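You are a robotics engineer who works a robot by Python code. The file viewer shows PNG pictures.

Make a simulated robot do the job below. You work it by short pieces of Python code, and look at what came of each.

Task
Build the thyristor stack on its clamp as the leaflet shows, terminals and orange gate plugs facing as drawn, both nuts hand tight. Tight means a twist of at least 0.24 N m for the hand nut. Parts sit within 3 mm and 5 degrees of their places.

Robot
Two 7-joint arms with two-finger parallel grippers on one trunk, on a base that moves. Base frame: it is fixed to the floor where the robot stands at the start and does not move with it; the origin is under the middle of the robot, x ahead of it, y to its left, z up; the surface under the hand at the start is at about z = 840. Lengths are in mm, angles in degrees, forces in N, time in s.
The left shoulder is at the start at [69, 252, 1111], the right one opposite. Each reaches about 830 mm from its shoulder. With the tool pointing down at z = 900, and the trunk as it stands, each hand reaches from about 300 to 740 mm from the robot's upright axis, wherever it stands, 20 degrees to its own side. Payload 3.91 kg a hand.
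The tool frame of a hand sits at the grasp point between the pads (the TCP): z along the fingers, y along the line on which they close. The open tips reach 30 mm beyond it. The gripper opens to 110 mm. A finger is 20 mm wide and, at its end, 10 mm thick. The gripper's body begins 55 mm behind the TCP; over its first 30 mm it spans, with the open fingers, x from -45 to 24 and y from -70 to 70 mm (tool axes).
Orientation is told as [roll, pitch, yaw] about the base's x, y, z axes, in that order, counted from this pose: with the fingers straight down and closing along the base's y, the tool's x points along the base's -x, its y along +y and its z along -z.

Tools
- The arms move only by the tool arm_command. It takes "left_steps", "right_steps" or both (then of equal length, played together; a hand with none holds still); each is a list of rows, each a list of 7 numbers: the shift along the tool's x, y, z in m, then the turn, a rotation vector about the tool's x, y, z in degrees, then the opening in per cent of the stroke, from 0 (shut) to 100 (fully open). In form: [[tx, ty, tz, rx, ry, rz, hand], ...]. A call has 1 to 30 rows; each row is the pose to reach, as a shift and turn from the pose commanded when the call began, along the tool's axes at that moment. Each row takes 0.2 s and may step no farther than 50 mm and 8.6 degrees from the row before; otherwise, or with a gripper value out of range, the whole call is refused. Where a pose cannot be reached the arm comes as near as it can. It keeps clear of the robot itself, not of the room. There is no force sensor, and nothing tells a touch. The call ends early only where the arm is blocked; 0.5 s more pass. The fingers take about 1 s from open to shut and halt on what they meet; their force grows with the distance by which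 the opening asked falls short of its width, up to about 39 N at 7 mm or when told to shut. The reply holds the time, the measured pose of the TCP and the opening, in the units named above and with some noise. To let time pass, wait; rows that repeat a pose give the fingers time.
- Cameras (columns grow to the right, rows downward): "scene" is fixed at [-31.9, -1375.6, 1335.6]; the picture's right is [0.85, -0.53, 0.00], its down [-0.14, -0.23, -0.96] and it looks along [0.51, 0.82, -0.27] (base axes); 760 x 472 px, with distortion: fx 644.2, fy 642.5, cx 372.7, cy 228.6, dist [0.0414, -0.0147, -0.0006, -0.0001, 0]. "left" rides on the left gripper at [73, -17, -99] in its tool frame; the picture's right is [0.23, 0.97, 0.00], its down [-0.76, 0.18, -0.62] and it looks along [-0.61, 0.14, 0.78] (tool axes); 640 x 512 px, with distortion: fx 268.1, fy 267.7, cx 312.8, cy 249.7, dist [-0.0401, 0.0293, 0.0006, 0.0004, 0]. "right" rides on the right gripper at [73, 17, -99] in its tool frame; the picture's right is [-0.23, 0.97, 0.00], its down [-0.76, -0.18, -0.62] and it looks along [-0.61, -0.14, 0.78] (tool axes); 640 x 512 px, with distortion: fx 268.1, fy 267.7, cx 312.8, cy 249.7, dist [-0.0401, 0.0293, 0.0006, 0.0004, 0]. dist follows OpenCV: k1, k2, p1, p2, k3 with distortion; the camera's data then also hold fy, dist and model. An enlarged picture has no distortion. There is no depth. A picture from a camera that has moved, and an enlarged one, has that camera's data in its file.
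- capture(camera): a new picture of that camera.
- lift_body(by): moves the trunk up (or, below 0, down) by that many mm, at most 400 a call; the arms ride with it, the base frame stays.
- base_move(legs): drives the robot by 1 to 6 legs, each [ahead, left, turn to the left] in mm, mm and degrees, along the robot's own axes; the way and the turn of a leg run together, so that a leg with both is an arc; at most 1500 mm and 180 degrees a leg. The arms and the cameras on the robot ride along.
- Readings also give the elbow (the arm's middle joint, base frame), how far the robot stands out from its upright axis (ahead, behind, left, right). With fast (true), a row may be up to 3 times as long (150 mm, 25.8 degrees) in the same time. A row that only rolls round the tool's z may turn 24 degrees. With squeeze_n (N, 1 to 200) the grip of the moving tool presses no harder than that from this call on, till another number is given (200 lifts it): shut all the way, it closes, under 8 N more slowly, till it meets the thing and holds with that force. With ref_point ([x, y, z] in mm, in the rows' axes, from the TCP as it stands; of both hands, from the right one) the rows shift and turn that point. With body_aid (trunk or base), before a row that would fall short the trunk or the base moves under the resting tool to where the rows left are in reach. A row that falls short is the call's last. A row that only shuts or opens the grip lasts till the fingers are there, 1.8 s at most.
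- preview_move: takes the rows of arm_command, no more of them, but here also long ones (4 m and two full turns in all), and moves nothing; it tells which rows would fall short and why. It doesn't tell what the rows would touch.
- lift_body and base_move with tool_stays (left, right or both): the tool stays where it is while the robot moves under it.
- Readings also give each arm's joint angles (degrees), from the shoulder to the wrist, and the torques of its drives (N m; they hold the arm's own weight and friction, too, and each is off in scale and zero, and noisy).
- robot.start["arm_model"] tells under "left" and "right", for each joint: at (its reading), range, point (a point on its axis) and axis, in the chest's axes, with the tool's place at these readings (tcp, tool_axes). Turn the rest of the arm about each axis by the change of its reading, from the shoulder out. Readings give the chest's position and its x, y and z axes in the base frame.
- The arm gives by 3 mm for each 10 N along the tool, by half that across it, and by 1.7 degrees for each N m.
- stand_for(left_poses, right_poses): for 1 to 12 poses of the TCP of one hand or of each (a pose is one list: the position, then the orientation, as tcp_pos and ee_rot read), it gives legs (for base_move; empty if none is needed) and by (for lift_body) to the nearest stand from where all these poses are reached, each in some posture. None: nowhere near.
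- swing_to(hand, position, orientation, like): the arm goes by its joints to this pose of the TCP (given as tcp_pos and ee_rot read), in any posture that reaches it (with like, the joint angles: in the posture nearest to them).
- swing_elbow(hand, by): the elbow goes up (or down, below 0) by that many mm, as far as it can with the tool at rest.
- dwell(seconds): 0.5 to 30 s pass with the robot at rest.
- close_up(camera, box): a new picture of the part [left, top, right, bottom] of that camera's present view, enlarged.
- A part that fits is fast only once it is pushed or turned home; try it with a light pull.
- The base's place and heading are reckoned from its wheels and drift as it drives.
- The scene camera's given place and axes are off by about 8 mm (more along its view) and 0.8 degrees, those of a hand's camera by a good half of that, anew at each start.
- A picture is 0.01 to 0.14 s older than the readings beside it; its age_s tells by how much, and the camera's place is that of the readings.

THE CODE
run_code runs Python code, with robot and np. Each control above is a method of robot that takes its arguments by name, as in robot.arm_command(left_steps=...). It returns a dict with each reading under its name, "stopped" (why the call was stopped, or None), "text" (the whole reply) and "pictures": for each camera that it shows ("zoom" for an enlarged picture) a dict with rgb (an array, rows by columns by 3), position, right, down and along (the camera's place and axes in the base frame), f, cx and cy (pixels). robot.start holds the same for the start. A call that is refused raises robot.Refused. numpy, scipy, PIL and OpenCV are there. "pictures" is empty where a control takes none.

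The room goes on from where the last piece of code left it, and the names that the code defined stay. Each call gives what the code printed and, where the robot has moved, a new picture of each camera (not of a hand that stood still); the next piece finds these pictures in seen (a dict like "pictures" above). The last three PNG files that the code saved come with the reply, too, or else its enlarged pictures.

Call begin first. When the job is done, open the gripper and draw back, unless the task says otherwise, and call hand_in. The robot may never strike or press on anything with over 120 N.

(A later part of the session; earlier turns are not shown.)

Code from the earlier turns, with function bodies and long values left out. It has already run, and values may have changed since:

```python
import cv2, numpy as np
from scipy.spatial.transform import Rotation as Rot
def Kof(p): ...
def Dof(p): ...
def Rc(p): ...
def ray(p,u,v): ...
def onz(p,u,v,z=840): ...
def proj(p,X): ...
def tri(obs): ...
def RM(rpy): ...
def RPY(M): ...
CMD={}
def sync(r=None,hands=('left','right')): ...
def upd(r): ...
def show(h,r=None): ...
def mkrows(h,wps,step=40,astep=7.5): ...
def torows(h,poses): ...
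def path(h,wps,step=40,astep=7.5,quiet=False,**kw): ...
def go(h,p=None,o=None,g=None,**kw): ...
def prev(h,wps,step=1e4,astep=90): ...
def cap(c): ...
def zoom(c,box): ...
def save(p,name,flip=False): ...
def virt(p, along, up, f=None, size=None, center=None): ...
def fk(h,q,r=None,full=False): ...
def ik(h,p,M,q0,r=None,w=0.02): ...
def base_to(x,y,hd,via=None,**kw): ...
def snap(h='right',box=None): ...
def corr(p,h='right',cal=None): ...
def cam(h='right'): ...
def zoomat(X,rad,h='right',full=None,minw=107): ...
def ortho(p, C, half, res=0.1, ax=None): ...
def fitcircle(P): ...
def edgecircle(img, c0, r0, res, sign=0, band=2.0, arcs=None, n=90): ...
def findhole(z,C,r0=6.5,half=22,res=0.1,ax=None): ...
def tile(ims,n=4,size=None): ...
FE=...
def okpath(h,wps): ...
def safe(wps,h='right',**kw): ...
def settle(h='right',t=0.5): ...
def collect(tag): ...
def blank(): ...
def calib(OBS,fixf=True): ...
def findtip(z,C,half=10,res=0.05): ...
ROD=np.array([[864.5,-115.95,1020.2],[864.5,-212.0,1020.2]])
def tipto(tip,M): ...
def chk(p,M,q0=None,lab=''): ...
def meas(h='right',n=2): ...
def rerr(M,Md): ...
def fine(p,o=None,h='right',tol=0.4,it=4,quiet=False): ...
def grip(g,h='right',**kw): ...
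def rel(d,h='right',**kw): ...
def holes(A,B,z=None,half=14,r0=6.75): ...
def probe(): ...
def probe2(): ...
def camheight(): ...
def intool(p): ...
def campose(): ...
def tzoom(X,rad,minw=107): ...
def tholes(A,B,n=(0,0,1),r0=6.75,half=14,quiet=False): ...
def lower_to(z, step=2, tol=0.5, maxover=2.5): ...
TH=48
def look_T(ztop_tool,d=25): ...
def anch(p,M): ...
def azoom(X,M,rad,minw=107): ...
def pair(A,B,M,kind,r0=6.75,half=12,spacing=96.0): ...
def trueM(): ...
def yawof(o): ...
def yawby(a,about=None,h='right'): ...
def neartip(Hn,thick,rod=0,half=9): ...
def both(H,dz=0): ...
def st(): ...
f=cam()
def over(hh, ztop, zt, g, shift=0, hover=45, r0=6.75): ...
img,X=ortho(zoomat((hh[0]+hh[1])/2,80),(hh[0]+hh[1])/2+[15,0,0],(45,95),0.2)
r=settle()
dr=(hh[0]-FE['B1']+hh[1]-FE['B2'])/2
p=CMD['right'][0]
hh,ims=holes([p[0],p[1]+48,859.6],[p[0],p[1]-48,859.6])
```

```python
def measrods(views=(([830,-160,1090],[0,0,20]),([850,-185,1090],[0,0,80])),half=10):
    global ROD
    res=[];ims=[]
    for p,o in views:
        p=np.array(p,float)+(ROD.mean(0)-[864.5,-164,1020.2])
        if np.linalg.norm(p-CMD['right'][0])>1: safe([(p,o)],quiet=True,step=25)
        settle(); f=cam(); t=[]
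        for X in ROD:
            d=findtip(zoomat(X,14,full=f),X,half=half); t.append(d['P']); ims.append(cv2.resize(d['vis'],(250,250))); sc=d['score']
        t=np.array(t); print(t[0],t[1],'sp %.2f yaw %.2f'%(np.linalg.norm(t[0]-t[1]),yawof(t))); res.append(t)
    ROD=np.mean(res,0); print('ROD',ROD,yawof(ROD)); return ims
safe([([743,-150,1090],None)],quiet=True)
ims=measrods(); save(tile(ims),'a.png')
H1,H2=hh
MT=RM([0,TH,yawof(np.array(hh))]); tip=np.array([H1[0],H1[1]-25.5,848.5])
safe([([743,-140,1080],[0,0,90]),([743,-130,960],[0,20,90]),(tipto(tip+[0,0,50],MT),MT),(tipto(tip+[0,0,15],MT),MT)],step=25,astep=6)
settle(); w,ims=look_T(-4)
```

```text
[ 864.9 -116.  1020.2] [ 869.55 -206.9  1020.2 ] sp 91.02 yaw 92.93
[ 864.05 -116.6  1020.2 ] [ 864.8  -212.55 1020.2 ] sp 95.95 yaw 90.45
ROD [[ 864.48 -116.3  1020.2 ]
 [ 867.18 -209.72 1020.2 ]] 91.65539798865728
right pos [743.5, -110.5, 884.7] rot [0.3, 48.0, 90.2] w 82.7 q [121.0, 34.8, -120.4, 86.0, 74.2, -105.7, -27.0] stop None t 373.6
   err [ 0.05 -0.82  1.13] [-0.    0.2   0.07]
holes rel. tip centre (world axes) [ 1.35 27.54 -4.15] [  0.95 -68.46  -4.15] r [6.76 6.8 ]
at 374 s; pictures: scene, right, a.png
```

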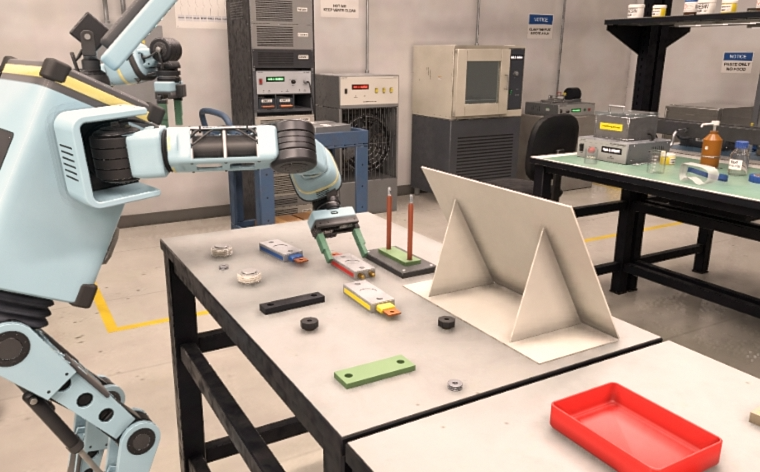

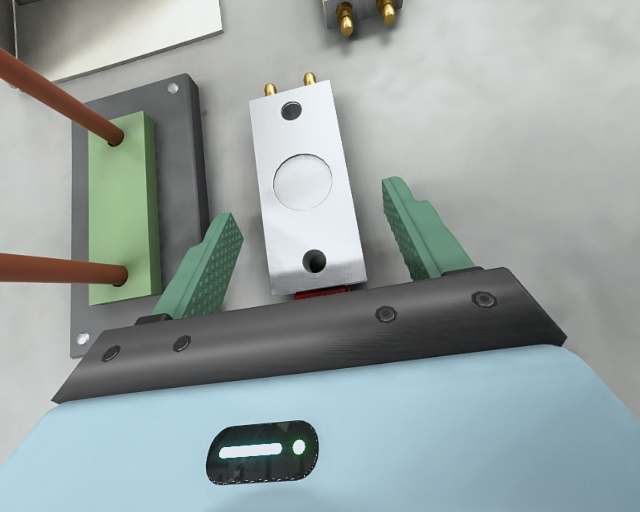

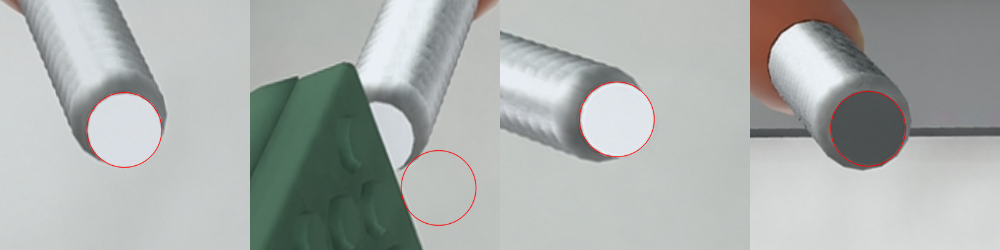

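```python
ROD=np.array([[864.45,-116.3,1020.2],[865.2,-212.25,1020.2]])
rel([1,1.5,-14.5],step=4,quiet=True); settle(); w,ims=look_T(11)
grip(0); w,ims=look_T(11)
rel([0,0,8],step=2,quiet=True); r=settle(t=1.5); print(r['right_grip_width']); w2,ims=look_T(11)
rel([0,0,6],step=3,quiet=True); r=settle(t=3); print(r['right_grip_width']); w2,ims=look_T(11)
z4=zoom('scene',[310,232,390,290]); save(tile([z4['rgb']]+ims,3),'a.png')
```

```text
holes rel. tip centre (world axes) [-0.16 25.34 11.08] [ -0.56 -70.66  11.08] r [6.77 6.79]
grip 54.0 [743.5, -108.0, 869.4]
holes rel. tip centre (world axes) [ 0.33 25.3  10.8 ] [  0.09 -70.7   10.8 ] r [6.78 6.78]
54.0
holes rel. tip centre (world axes) [ 0.35 25.3  10.77] [  0.11 -70.7   10.77] r [6.78 6.77]
54.0
holes rel. tip centre (world axes) [ 0.36 25.29 10.78] [  0.11 -70.71  10.78] r [6.78 6.77]
at 384 s; pictures: scene, right
```

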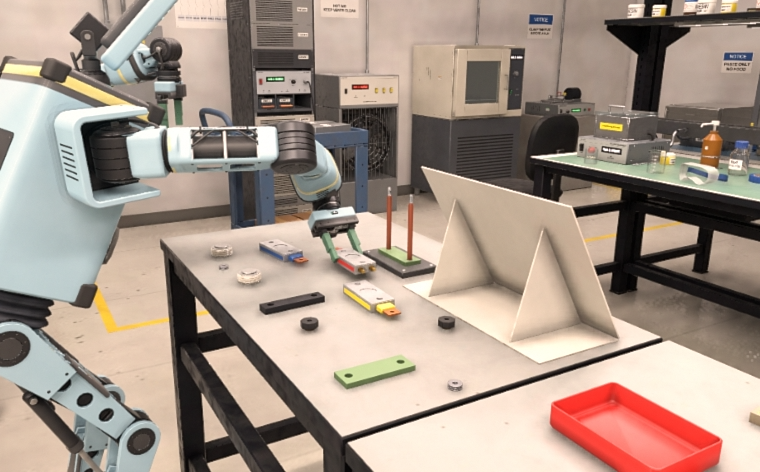

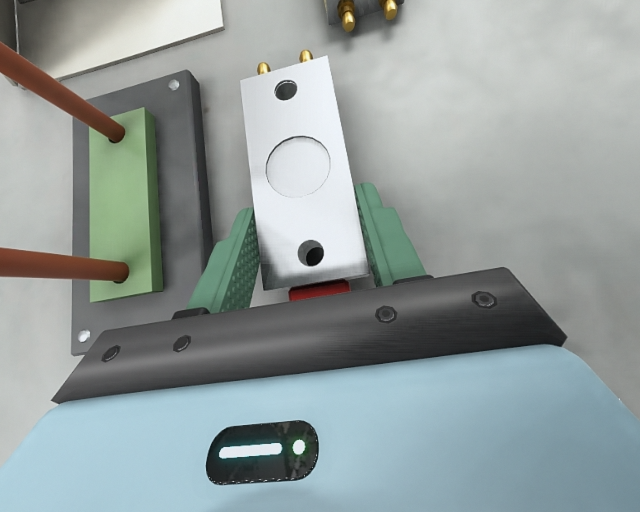

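```python
HW=np.array(w2)+MT[:,2]*30; HT=np.array([MT.T@h for h in HW])
dy=yawof(ROD)-yawof(HW); M2=Rot.from_euler('z',dy,degrees=True).as_matrix()@MT; HW=np.array([M2@h for h in HT]); print(dy,HW)
tgt=ROD[0]-HW[0]+[0,0,19.7+4]
safe([(CMD['right'][0]*[1,1,0]+[0,0,tgt[2]+12],M2),(tgt+[0,0,12],None)],step=14)
settle(); off=CMD['right'][0]-campose()[0]; print(off)
go('right',tgt+off*0.7,None,step=3,quiet=True)
e,v=neartip(HW[0],19.7)
z4=zoom('scene',[365,160,445,220]); save(z4,'b.png'); save(v,'a.png')
```

```text
0.5944730256028237 [[  0.29   3.    -9.3 ]
 [  1.04 -93.    -9.3 ]]
right pos [863.1, -120.8, 1066.3] rot [0.2, 48.2, 90.6] w 54.0 q [133.1, 21.2, -122.5, 47.9, 77.7, -107.3, -62.3] stop None t 389.1
   err [-1.06 -1.5   1.1 ] [-0.2   0.13 -0.05]
[ 0.68  1.36 -0.51]
TCP [ 864.63 -119.19 1052.13] tip-hole [ -5.88   1.44 -22.63] pred [ -0.48  -0.11 -22.63] gap under part 2.9 score 3.2
at 392 s; pictures: scene, right, b.png, a.png
```

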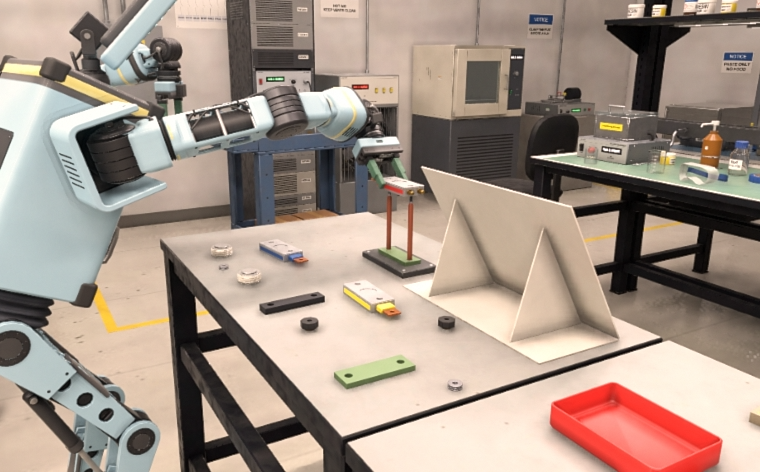

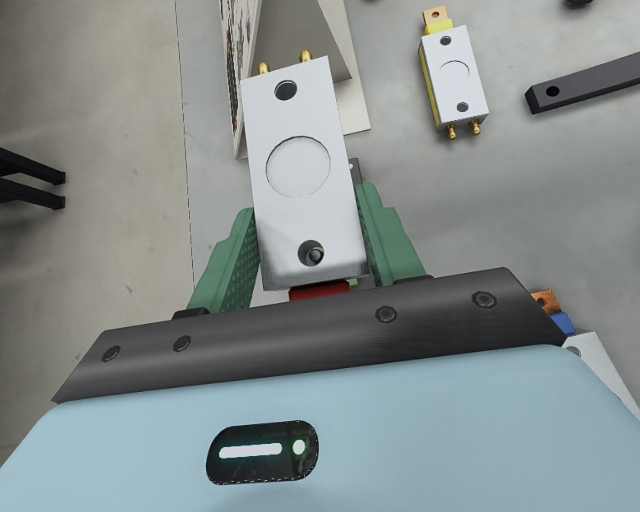

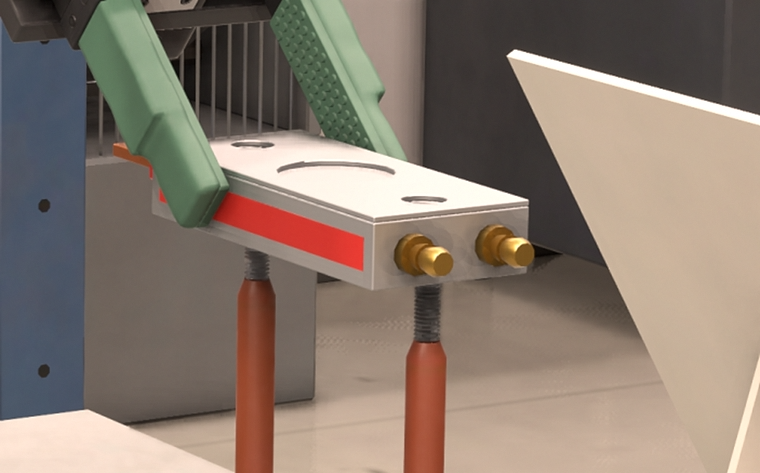

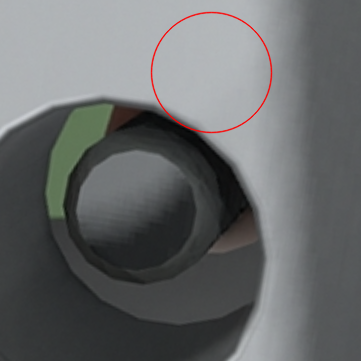

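```python
def ringscore(img,res,radii):
    g=cv2.GaussianBlur(img.astype(np.float32).mean(2),(0,0),0.1/res)
    gx,gy=cv2.Sobel(g,cv2.CV_32F,1,0)/8,cv2.Sobel(g,cv2.CV_32F,0,1)/8; m2=gx*gx+gy*gy+(10*res)**2
    c2,s2=(gx*gx-gy*gy)/m2,2*gx*gy/m2
    n=int((max(radii)+0.5)/res); yy,xx=np.mgrid[-n:n+1,-n:n+1]*res; rr=np.hypot(xx,yy)+1e-9; th=np.arctan2(yy,xx)
    W=sum(np.exp(-0.5*((rr-r)/0.1)**2)/r for r in radii); W/=W.sum()
    pad=lambda a:cv2.copyMakeBorder(a,n,n,n,n,cv2.BORDER_CONSTANT,value=0)
    return cv2.matchTemplate(pad(c2),(W*np.cos(2*th)).astype(np.float32),cv2.TM_CCORR)+cv2.matchTemplate(pad(s2),(W*np.sin(2*th)).astype(np.float32),cv2.TM_CCORR)
def findring(z,C,radii,half=10,res=0.05,search=None):
    img,X=ortho(z,C,half,res); sc=ringscore(img,res,radii)
    if search: sc[np.linalg.norm(X-np.array(C),axis=2)>search]=-1
    _,mx,_,c=cv2.minMaxLoc(sc); vis=img.copy()
    for r in radii: cv2.circle(vis,c,int(r/res),(255,0,0),1,cv2.LINE_AA)
    return dict(P=X[c[1],c[0]],score=mx,vis=vis)
def findtip(z,C,half=10,res=0.05): return findring(z,C,[3.02],half,res,search=half-3.2)
e,v0=neartip(HW[0],19.7)
rel([e[0],e[1],0],quiet=True)
e,v=neartip(HW[0],19.7); save(tile([v0,v]),'a.png')
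```

```text
TCP [ 864.63 -119.29 1052.13] tip-hole [  0.92  -2.31 -22.63] pred [ -0.48  -0.01 -22.63] gap under part 2.9 score 0.8
TCP [ 864.39 -121.76 1051.63] tip-hole [ -0.33   0.16 -22.13] pred [ -0.23   2.46 -22.13] gap under part 2.4 score 0.6
at 393 s; pictures: scene, a.png
```

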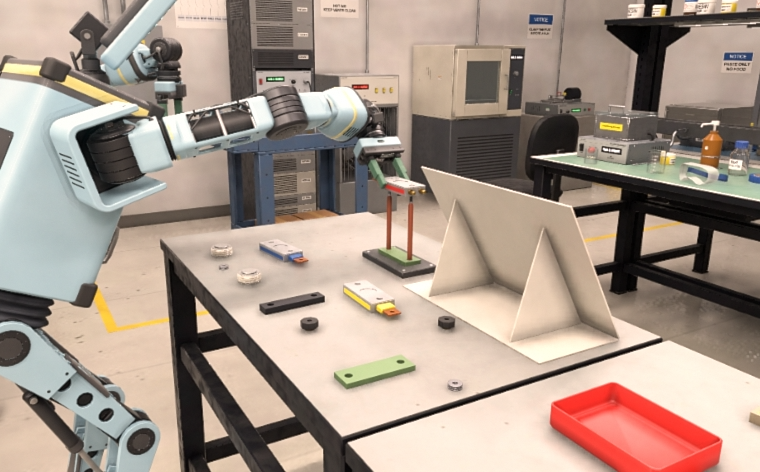

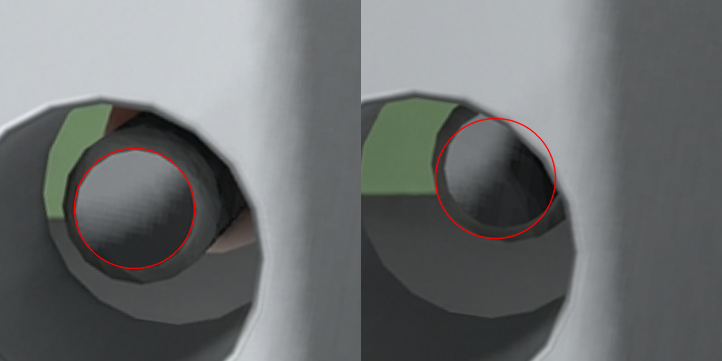

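```python
rel([-0.4,0.3,-7],step=2,quiet=True); st()
rel([0,0,-14],step=3,quiet=True); st()
T,H2,ims=both(np.array([CMD['right'][1]@h for h in HT])); save(tile(ims),'a.png')
```

```text
cmd [ 865.16 -120.37 1045.84] cam-cmd [-1.19 -1.12  0.29] rot [-0.14  0.16  0.01] w 54.0 tq [26.94, -1.25, 6.25, -3.96, -1.23, -0.99, 0.16] elbow [591.1, -119.0, 1208.4]
cmd [ 865.16 -120.37 1031.84] cam-cmd [-0.01 -1.48  0.56] rot [-0.12  0.2  -0.06] w 54.0 tq [27.72, -0.54, 6.26, -3.38, -1.27, -1.06, 0.16] elbow [591.5, -121.8, 1200.6]
  tip [ -0.15   4.3  -11.53] [  0.3  -91.7  -11.53] s 0.998 [(1.0, 0.0, 0.0), (1.0, 0.0, 0.0)]
TCP [ 865.44 -122.26 1032.  ] tip-hole [-0.43  1.3  -2.23] [-0.6   1.3  -2.32] dyaw -0.10 w 54.0
at 398 s; pictures: scene, right, a.png
```

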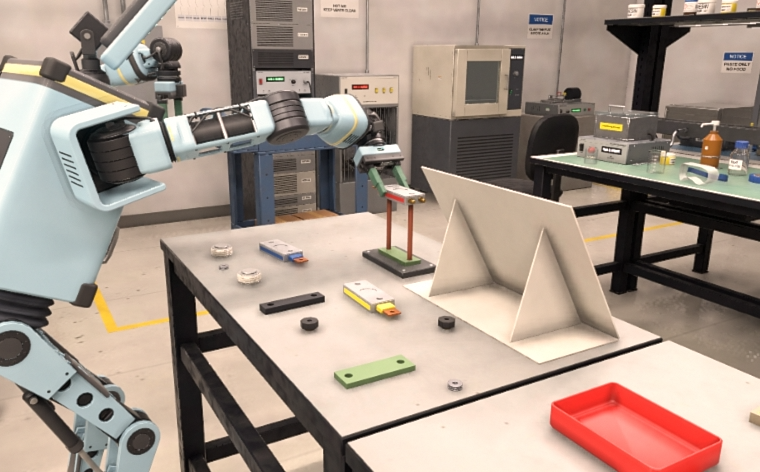

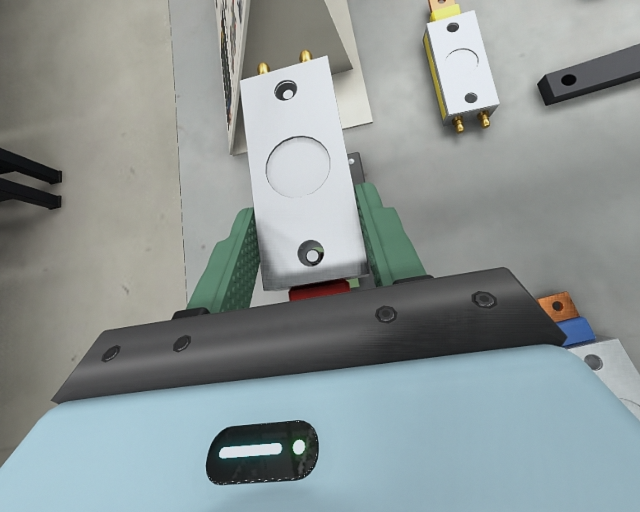

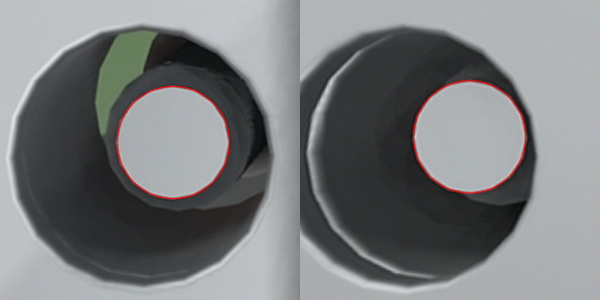

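```python
def seat(zexp,maxover=4,step=1.5,thr=1.6,h='right'):
    # step down until the hand stops following; never more than maxover below the expected seat
    p=st(); hist=[(CMD[h][0][2],p[2])]; base=min(0.5,p[2]-CMD[h][0][2])
    while CMD[h][0][2]>zexp-maxover:
        rel([0,0,-step],quiet=True); p=st(); hist.append((CMD[h][0][2],p[2]))
        if len(hist)>2 and hist[-3][1]-hist[-1][1]<0.7 and p[2]-CMD[h][0][2]>thr: break
    print('seat z',p[2],'expected',zexp); return p[2]
rel([-0.4,1.1,-3],step=1.5,quiet=True); st()
rel([0,0,-22],step=3,quiet=True); st()
rel([0,0,-50],step=6,quiet=True); p=st(); assert p[2]-CMD['right'][0][2]<2.5
rel([0,0,897-CMD['right'][0][2]],step=6,quiet=True)
zs=seat(891.5)
z4=zoom('scene',[350,205,440,285]); save(z4,'a.png')
```

```text
cmd [ 864.76 -119.27 1028.84] cam-cmd [-1.93 -0.16  0.61] rot [-0.15  0.11 -0.06] w 54.0 tq [28.09, -1.35, 6.43, -3.65, -1.24, -1.02, 0.13] elbow [592.8, -121.4, 1202.2]
cmd [ 864.76 -119.27 1006.84] cam-cmd [-0.83 -0.21  0.41] rot [-0.14  0.08  0.01] w 54.0 tq [27.01, -1.51, 6.73, -2.8, -0.85, -1.43, 0.06] elbow [595.7, -120.2, 1187.2]
cmd [ 864.76 -119.27  956.84] cam-cmd [ 0.01 -0.38 -0.76] rot [-0.17  0.   -0.04] w 54.0 tq [28.42, -0.97, 6.01, -3.69, -1.08, -1.51, 0.02] elbow [595.8, -113.0, 1167.6]
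cmd [ 864.76 -119.27  897.  ] cam-cmd [-0.42 -1.07  0.21] rot [-0.29 -0.24 -0.12] w 54.0 tq [25.28, -1.79, 6.1, -2.03, -0.12, -1.83, -0.04] elbow [600.4, -102.8, 1129.8]
cmd [ 864.76 -119.27  895.5 ] cam-cmd [-0.59 -1.78  0.22] rot [-0.21 -0.05 -0.05] w 54.0 tq [26.02, -0.84, 5.44, -3.07, -0.63, -1.55, 0.02] elbow [603.0, -101.2, 1123.4]
cmd [ 864.76 -119.27  894.  ] cam-cmd [-1.75 -0.51 -0.5 ] rot [-0.41 -0.03 -0.1 ] w 54.0 tq [25.75, -1.08, 5.42, -3.2, -0.47, -1.48, 0.04] elbow [596.7, -101.4, 1124.6]
cmd [ 864.76 -119.27  892.5 ] cam-cmd [-0.12  0.43  2.4 ] rot [-0.29 -0.19 -0.1 ] w 54.0 tq [24.2, -0.57, 5.23, -2.34, -0.21, -1.11, -0.02] elbow [596.7, -101.4, 1124.6]
cmd [ 864.76 -119.27  891.  ] cam-cmd [-0.1   0.42  3.91] rot [-0.3  -0.24 -0.11] w 54.0 tq [21.49, -0.77, 5.16, -1.61, 0.24, -0.45, 0.0] elbow [601.9, -100.5, 1126.8]
seat z 894.9143780136917 expected 891.5
at 411 s; pictures: scene, right, a.png
```

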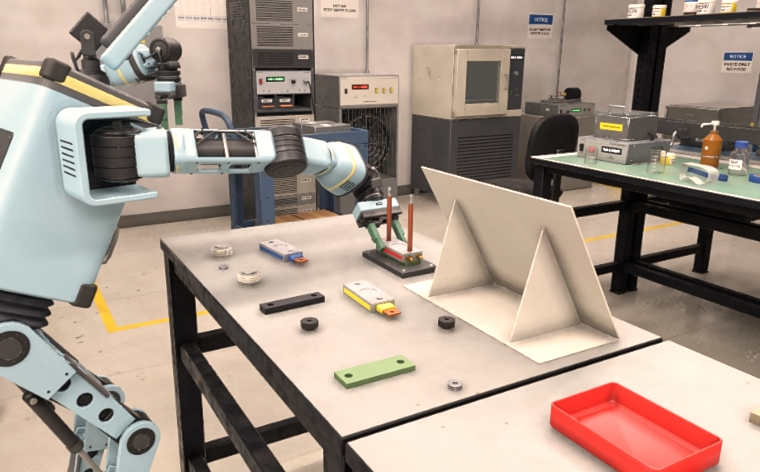

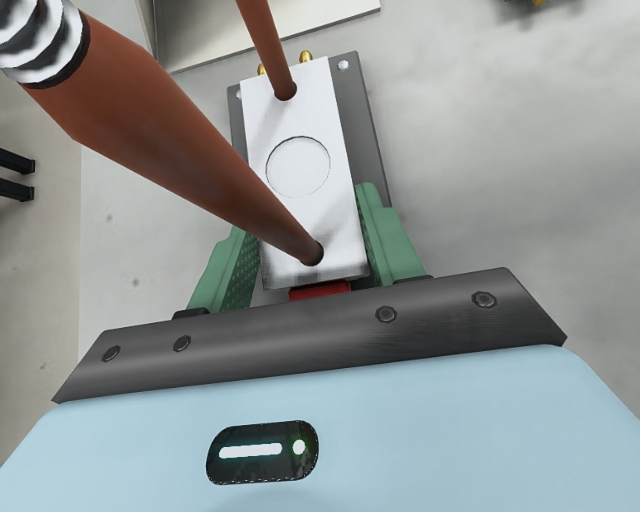

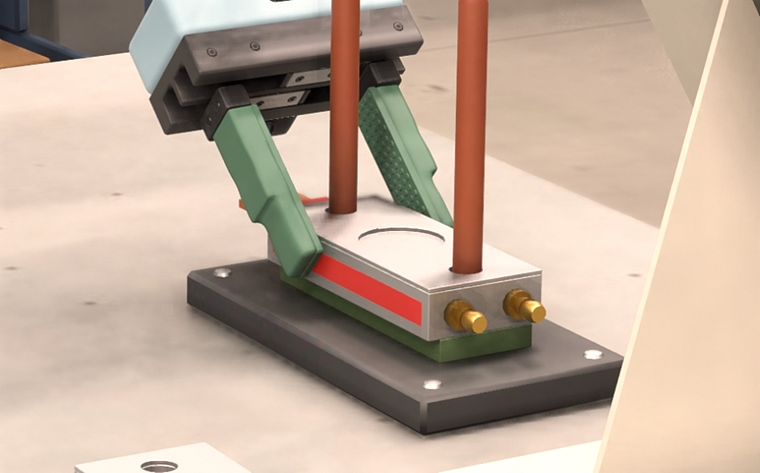

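```python
zA=z4
rel([0,0,2],quiet=True); grip(72)
zB=zoom('scene',[350,205,440,285])
rel([0,8,12],step=6,quiet=True); rel([-10,70,50],step=20); settle()
z4=zoom('scene',[350,205,440,285]); 
cr=lambda z:cv2.resize(z['rgb'][230:400,380:580],None,fx=2.5,fy=2.5,interpolation=cv2.INTER_CUBIC)
save(tile([cr(zA),cr(z4)],2),'a.png'); save(z4,'b.png')
```

```text
grip 78.9 [862.2, -119.4, 895.0]
right pos [854.5, -42.5, 955.8] rot [0.2, 48.1, 90.6] w 78.9 q [120.6, 11.3, -120.0, 40.9, 77.4, -104.6, -53.3] stop None t 416.0
   err [-0.26 -1.23  0.8 ] [-0.1   0.13 -0.05]
at 416 s; pictures: scene, right, a.png, b.png
```

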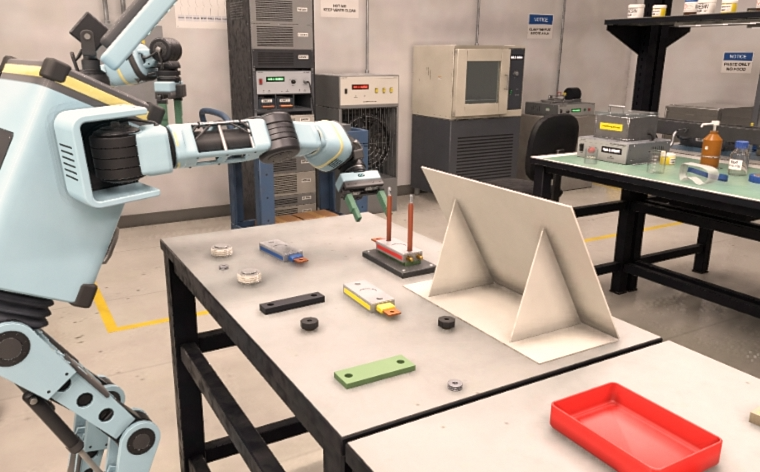

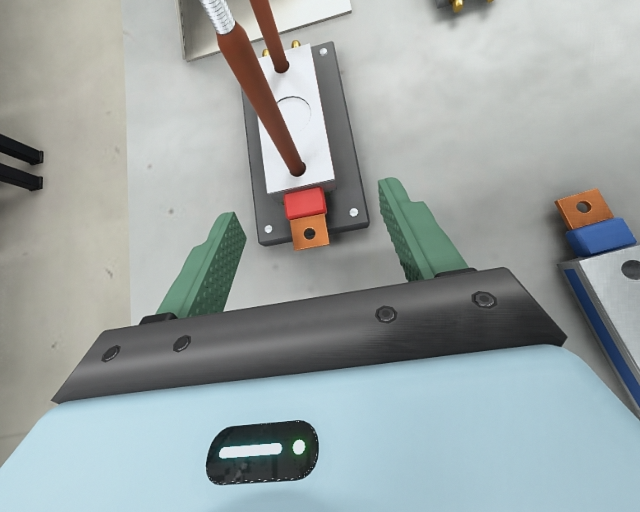

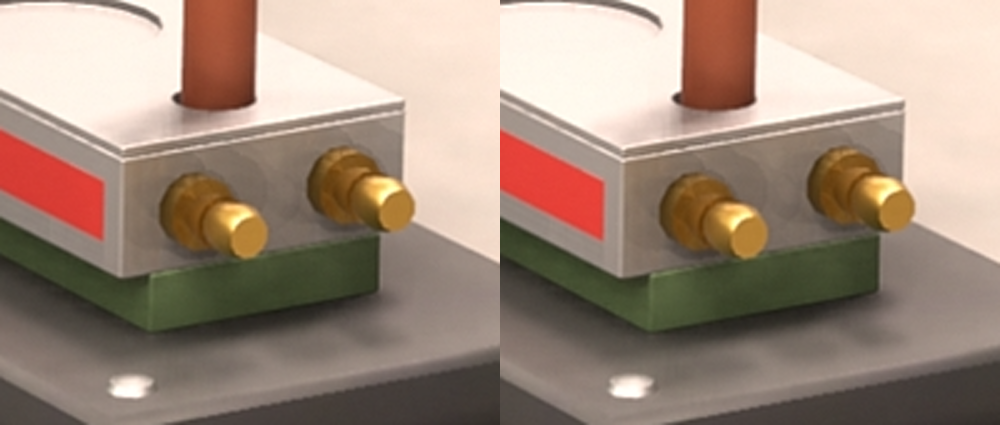

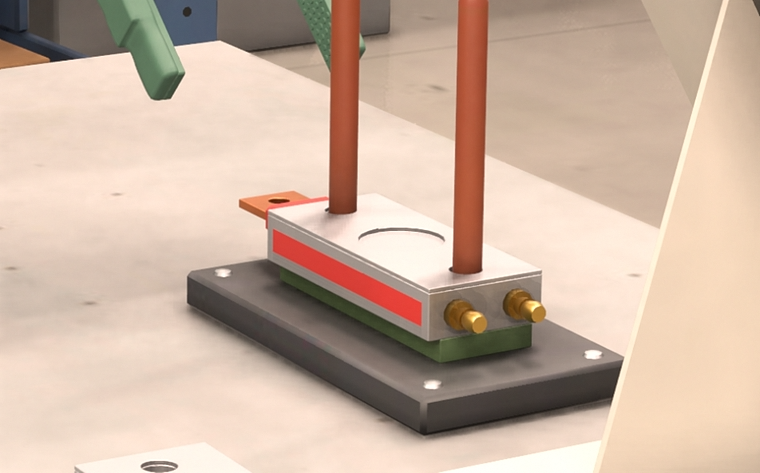

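```python
def recess(C,half=26,search=6):
    settle(); f=cam(); z=zoomat(C,26,full=f); d=findring(z,np.array(C,float),[17.75],half,0.1,search=search)
    img,X=ortho(z,np.array(C,float),half,0.1); i=np.unravel_index(np.linalg.norm(X-d['P'],axis=2).argmin(),X.shape[:2])
    c,r,sd,fr=edgecircle(img,(i[1],i[0]),17.75,0.1,sign=0,band=0.7)
    print('recess',d['P'],'score %.2f'%d['score'],'r %.2f sd %.2f'%(r,sd)); return d,z
C=np.r_[ROD.mean(0)[:2],883.0]; obs=[];ims=[]
safe([([770,-30,990],[0,20,70]),([760,-150,990],[0,0,10],100)],quiet=True)
for p,o in [([770,-164,990],[0,0,0]),([800,-150,1080],[0,0,0]),([865,-150,1080],[0,0,-90]),([865,-164,1080],[0,0,-125])]:
    if p[2]>1000 and CMD['right'][0][2]<1000: rel([0,0,90],quiet=True)
    safe([(p,o)],quiet=True); d,z=recess(C); obs.append((z,*proj(z,d['P'])[0])); ims.append(d['vis'])
print(tri(obs)); show('right'); save(tile(ims,2),'a.png')
```

```text
recess [ 866.03 -164.47  883.  ] score 0.94 r 17.90 sd 0.10
recess [ 865.93 -164.37  883.  ] score 0.91 r 17.97 sd 0.09
recess [ 863.63 -165.77  883.  ] score 0.77 r 17.93 sd 0.08
recess [ 863.73 -164.37  883.  ] score 0.92 r 17.88 sd 0.08
(array([ 864.1 , -164.25,  885.94]), [0.39642676283725364, 0.4751062477825122, 0.6889378845344533, 0.4004164624559159])
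right pos [863.9, -164.3, 1079.8] rot [0.2, -0.1, -124.8] w 110.0 q [132.3, 39.2, -99.5, 43.3, 97.8, -99.5, 140.5] stop None t 428.3
at 428 s; pictures: scene, right, a.png
```

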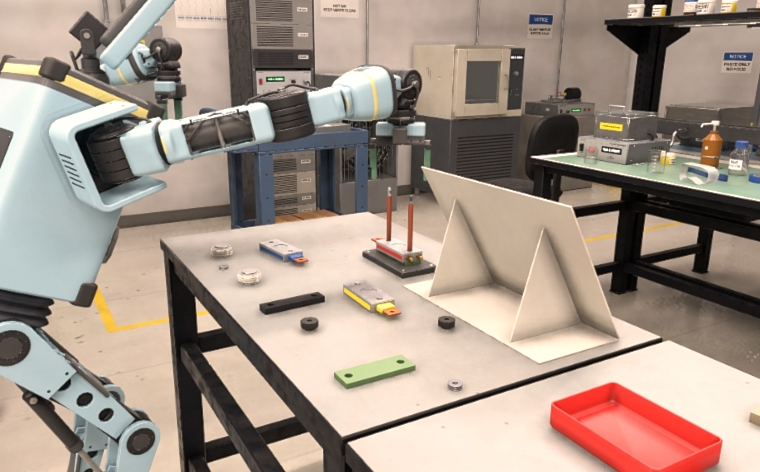

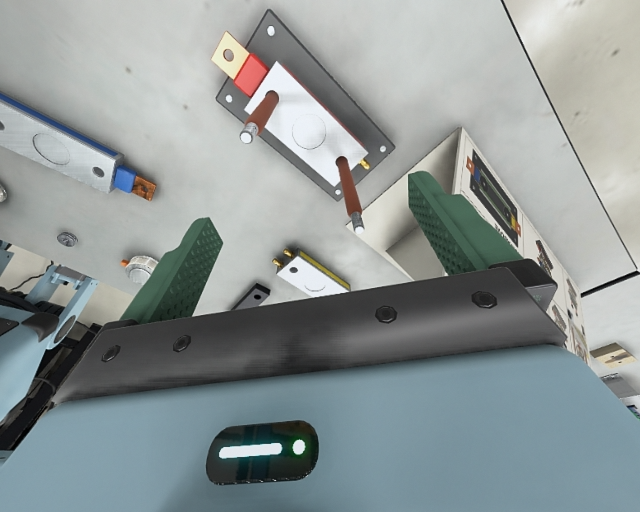

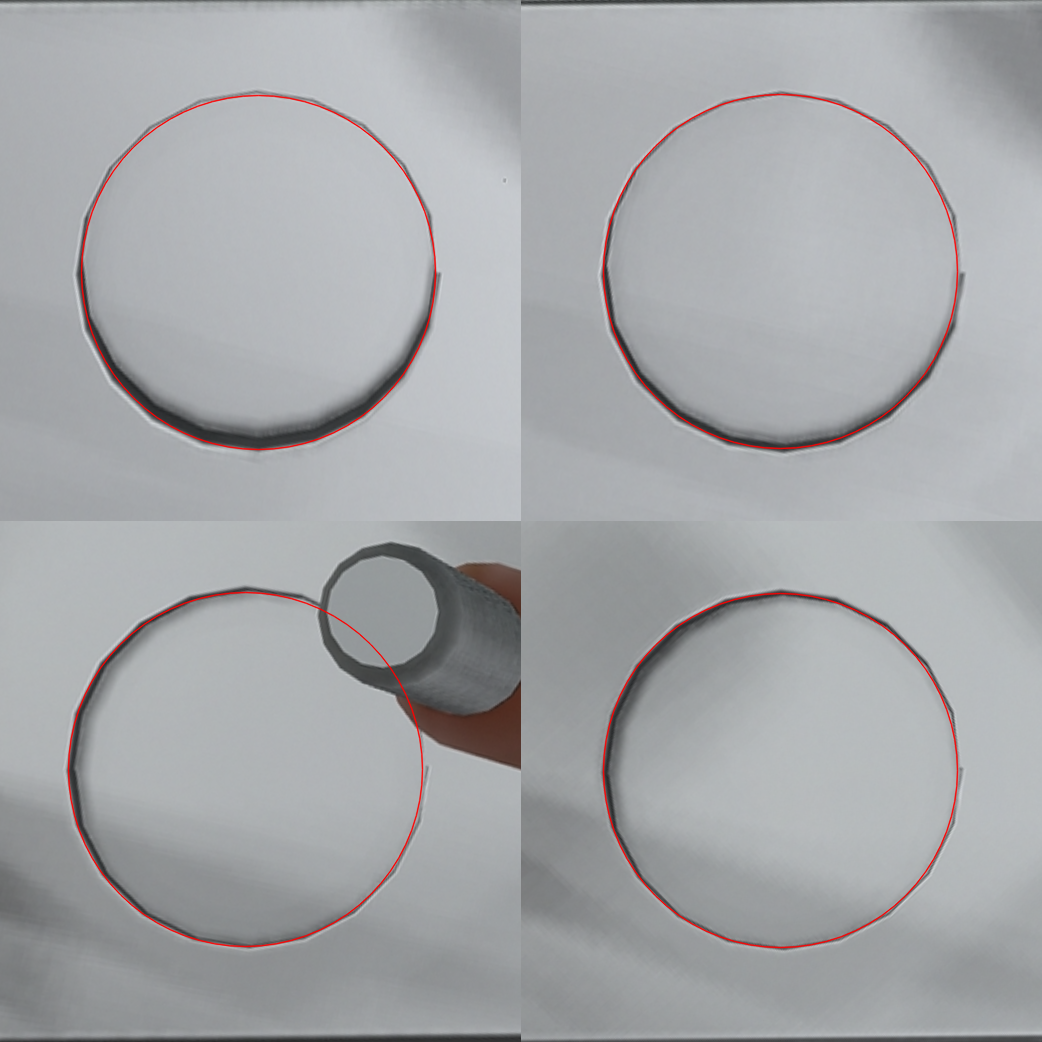

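```python
safe([([690,-110,1080],[0,0,-40]),([680,-90,990],[0,0,0])],quiet=True)
base_to(-35,147,12)
safe([([480,-20,980],[0,0,0])]); settle()
f=cam(); zA=zoomat([500,-108,855],40,full=f); zB=zoomat([506,108,855],40,full=f)
s1=zoom('scene',[200,232,275,292])
save(tile([zA['rgb'],zB['rgb']],2),'a.png'); save(s1,'b.png')
```

```text
base [-24.7, 145.9, 11.9] None chest [15.8, 155.3, 1152.1]
right pos [482.3, -17.1, 981.9] rot [0.0, 0.0, -0.1] w 110.0 q [119.3, 55.3, -89.1, 113.2, 93.0, -92.5, 70.0] stop None t 435.7
   err [2.3 2.9 1.9] [ 0.  -0.  -0.1]
at 436 s; pictures: scene, right, left, a.png, b.png
```

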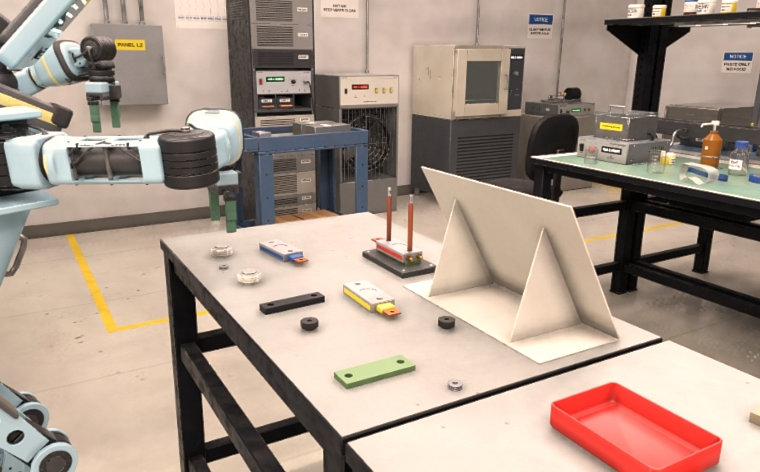

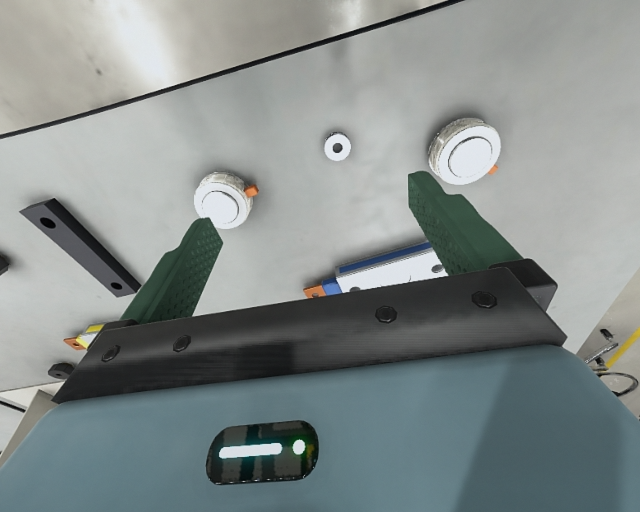

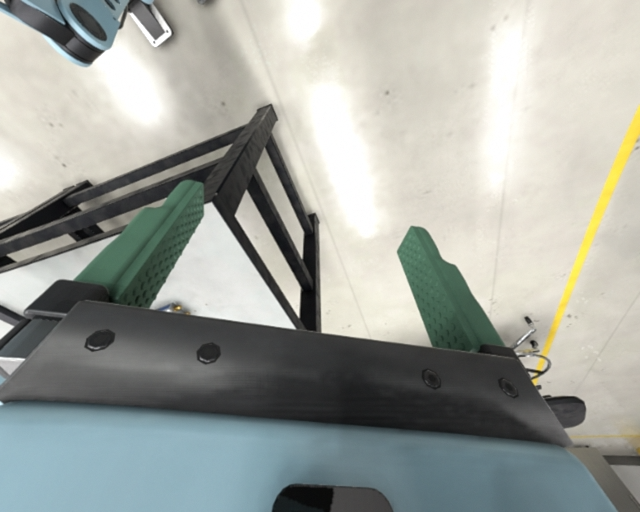

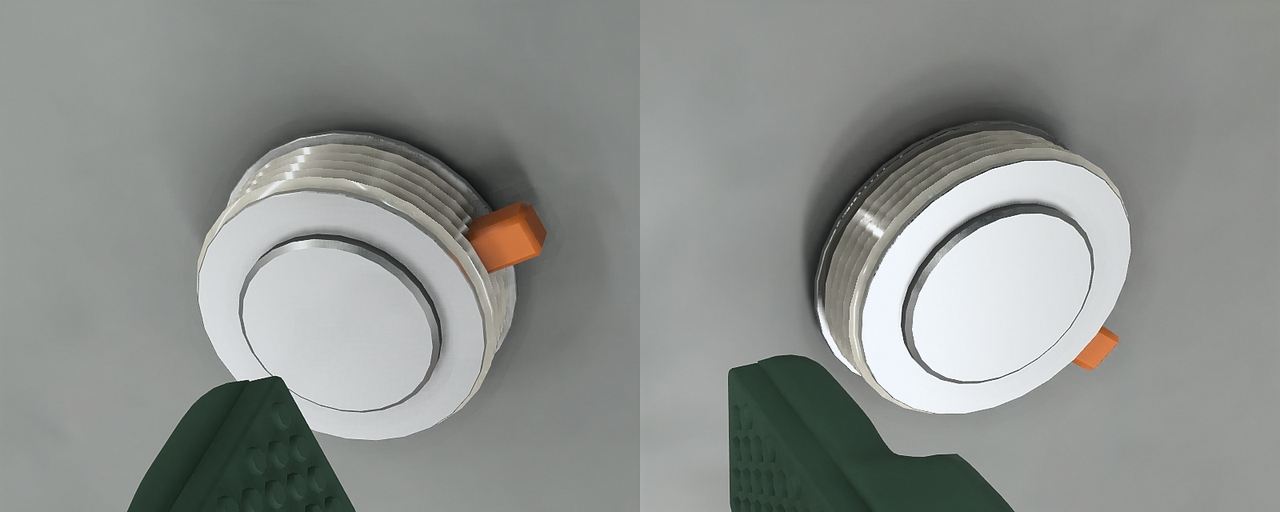

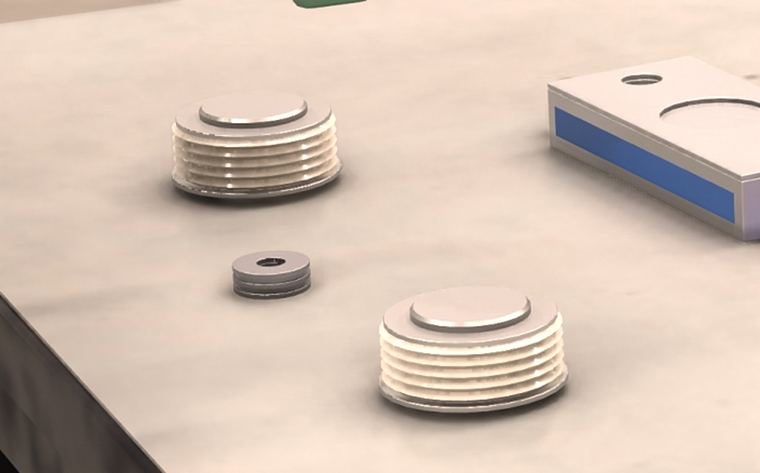

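```python
CA=onz(zA,338,325,865.6); print(CA)
def thy(C,show=True):
    settle(); f=cam(); z=zoomat(C,36,full=f); C=np.array(C,float)
    best=max(((findring(z,C,[r],24,0.1,search=6),r) for r in np.arange(15.4,17.3,0.15)),key=lambda t:t[0]['score'])
    d,r=best; print('top',d['P'],'r %.2f score %.2f'%(r,d['score'])); return d,z
obs=[];ims=[];TZ=[]
for p,o in [([CA[0],CA[1],930],[0,0,20]),([CA[0],CA[1],930],[0,0,-60])]:
    safe([(p,o)],quiet=True); d,z=thy(CA); obs.append((z,*proj(z,d['P'])[0])); ims.append(d['vis']); TZ.append(z)
X,e=tri(obs); print(X,e); show('right')
save(tile([z['rgb'] for z in TZ]+ims,2),'a.png')
```

```text
[ 507.24 -106.1   865.6 ]
top [ 505.14 -107.3   865.6 ] r 16.45 score 0.94
top [ 508.14 -108.2   865.6 ] r 15.70 score 0.96
[ 507.22 -108.02  863.82] [1.3959911316588762, 1.395991131658785]
right pos [508.2, -106.2, 929.8] rot [-0.1, 0.2, -60.1] w 110.0 q [113.1, 65.8, -90.7, 108.3, 88.0, -87.2, 114.5] stop None t 440.9
at 441 s; pictures: scene, right, a.png
```

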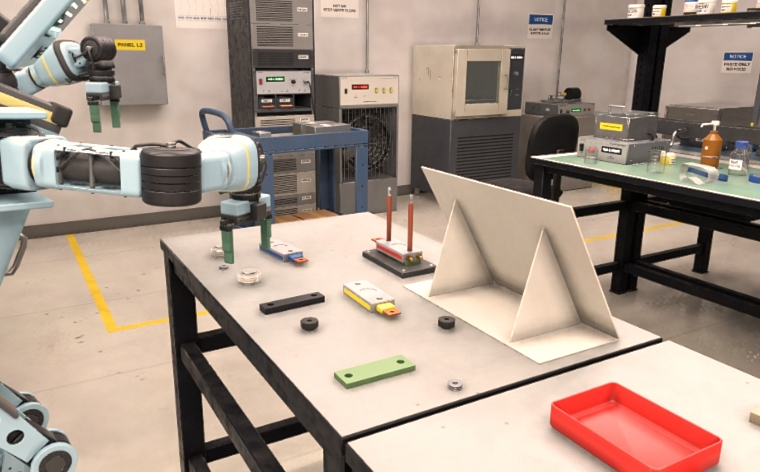

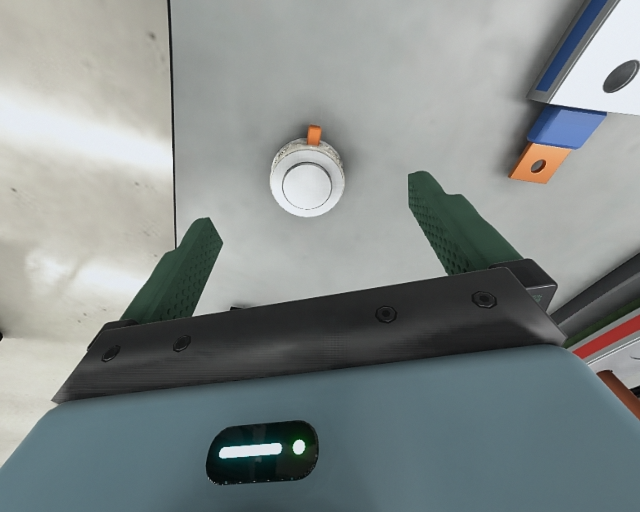

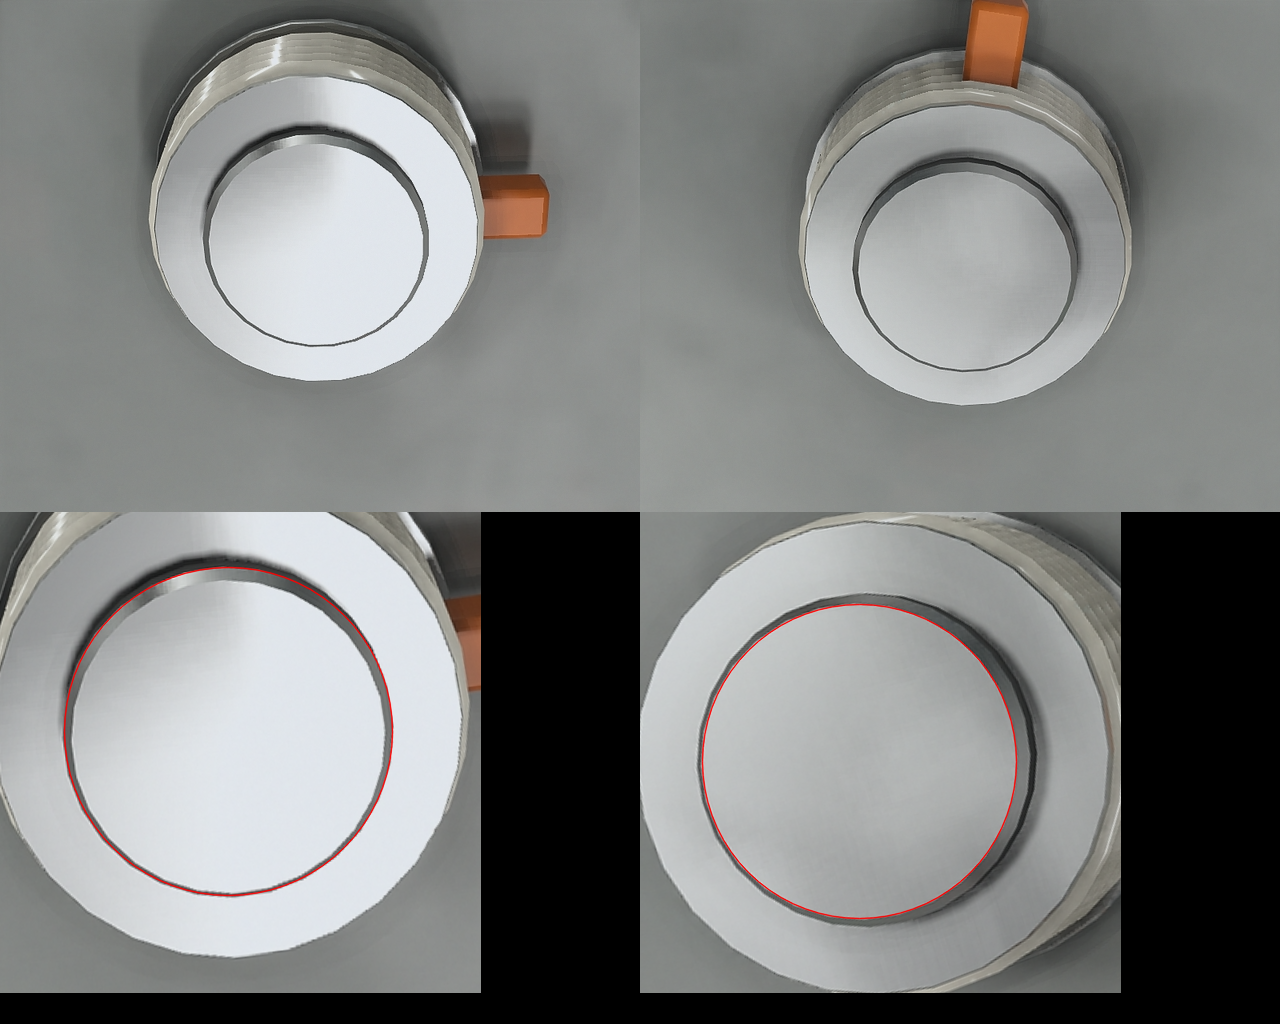

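```python
def thy(C,half=24,search=6,z=None):
    if z is None: settle(); z=zoomat(C,42)
    d=findring(z,np.array(C,float),[15.7],half,0.1,search=search); print('top',d['P'],'score %.2f'%d['score']); return d,z
def plug(z,C,dz=-13):
    C=np.array(C,float)+[0,0,dz]; img,X=ortho(z,C,44,0.1); a=img.astype(int)
    m=((a[...,0]-a[...,2]>60)&(a[...,0]>1.35*a[...,1])&(a[...,0]>70)).astype(np.uint8); m=cv2.morphologyEx(m,cv2.MORPH_OPEN,np.ones((5,5)))
    n,lab,stt,cen=cv2.connectedComponentsWithStats(m); k=1+stt[1:,4].argmax(); P=(X[lab==k]-C)[:,:2]
    a1=np.degrees(np.arctan2(*P.mean(0)[::-1])); u=np.array([np.cos(np.radians(a1)),np.sin(np.radians(a1))]); v=np.array([-u[1],u[0]])
    s,t=P@u,P@v; ss=np.arange(np.percentile(s,15),np.percentile(s,80),0.2); lo=[t[np.abs(s-x)<0.1].min() for x in ss]; hi=[t[np.abs(s-x)<0.1].max() for x in ss]
    a2=a1+np.degrees(np.arctan([np.polyfit(ss,lo,1)[0],np.polyfit(ss,hi,1)[0]]))
    vis=img.copy(); cv2.line(vis,(440,440),(int(440+u[1]*430),int(440+u[0]*430)),(0,0,255),1,cv2.LINE_AA)
    print('plug by centroid %.1f, by edges'%a1,a2,'r %.1f..%.1f width %.1f'%(s.min(),s.max(),np.mean(hi)-np.mean(lo))); return a1,cv2.resize(vis,(600,600))
ob=[]
for z in TZ:
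    d,_=thy([507,-107.5,865.6],z=z); ob.append((z,*proj(z,d['P'])[0]))
print(tri(ob))
d0,_=thy([507,-107.5,865.6],z=TZ[0]); a0,v0=plug(TZ[0],d0['P'])
d,z=thy([507,-107.5,865.6]); a,v=plug(z,d['P']); save(tile([v0,v]),'a.png')
```

```text
top [ 505.8 -107.3  865.6] score 0.92
top [ 508.2 -108.2  865.6] score 0.96
(array([ 507.4 , -107.92,  864.41]), [1.1640955447477093, 1.1640955447475916])
top [ 505.8 -107.3  865.6] score 0.92
plug by centroid 98.7, by edges [98.14 99.22] r 25.7..35.5 width 9.9
top [ 508.2 -108.3  865.6] score 0.96
plug by centroid 98.3, by edges [97.38 98.71] r 24.2..36.2 width 8.0
at 441 s; pictures: scene, a.png
```

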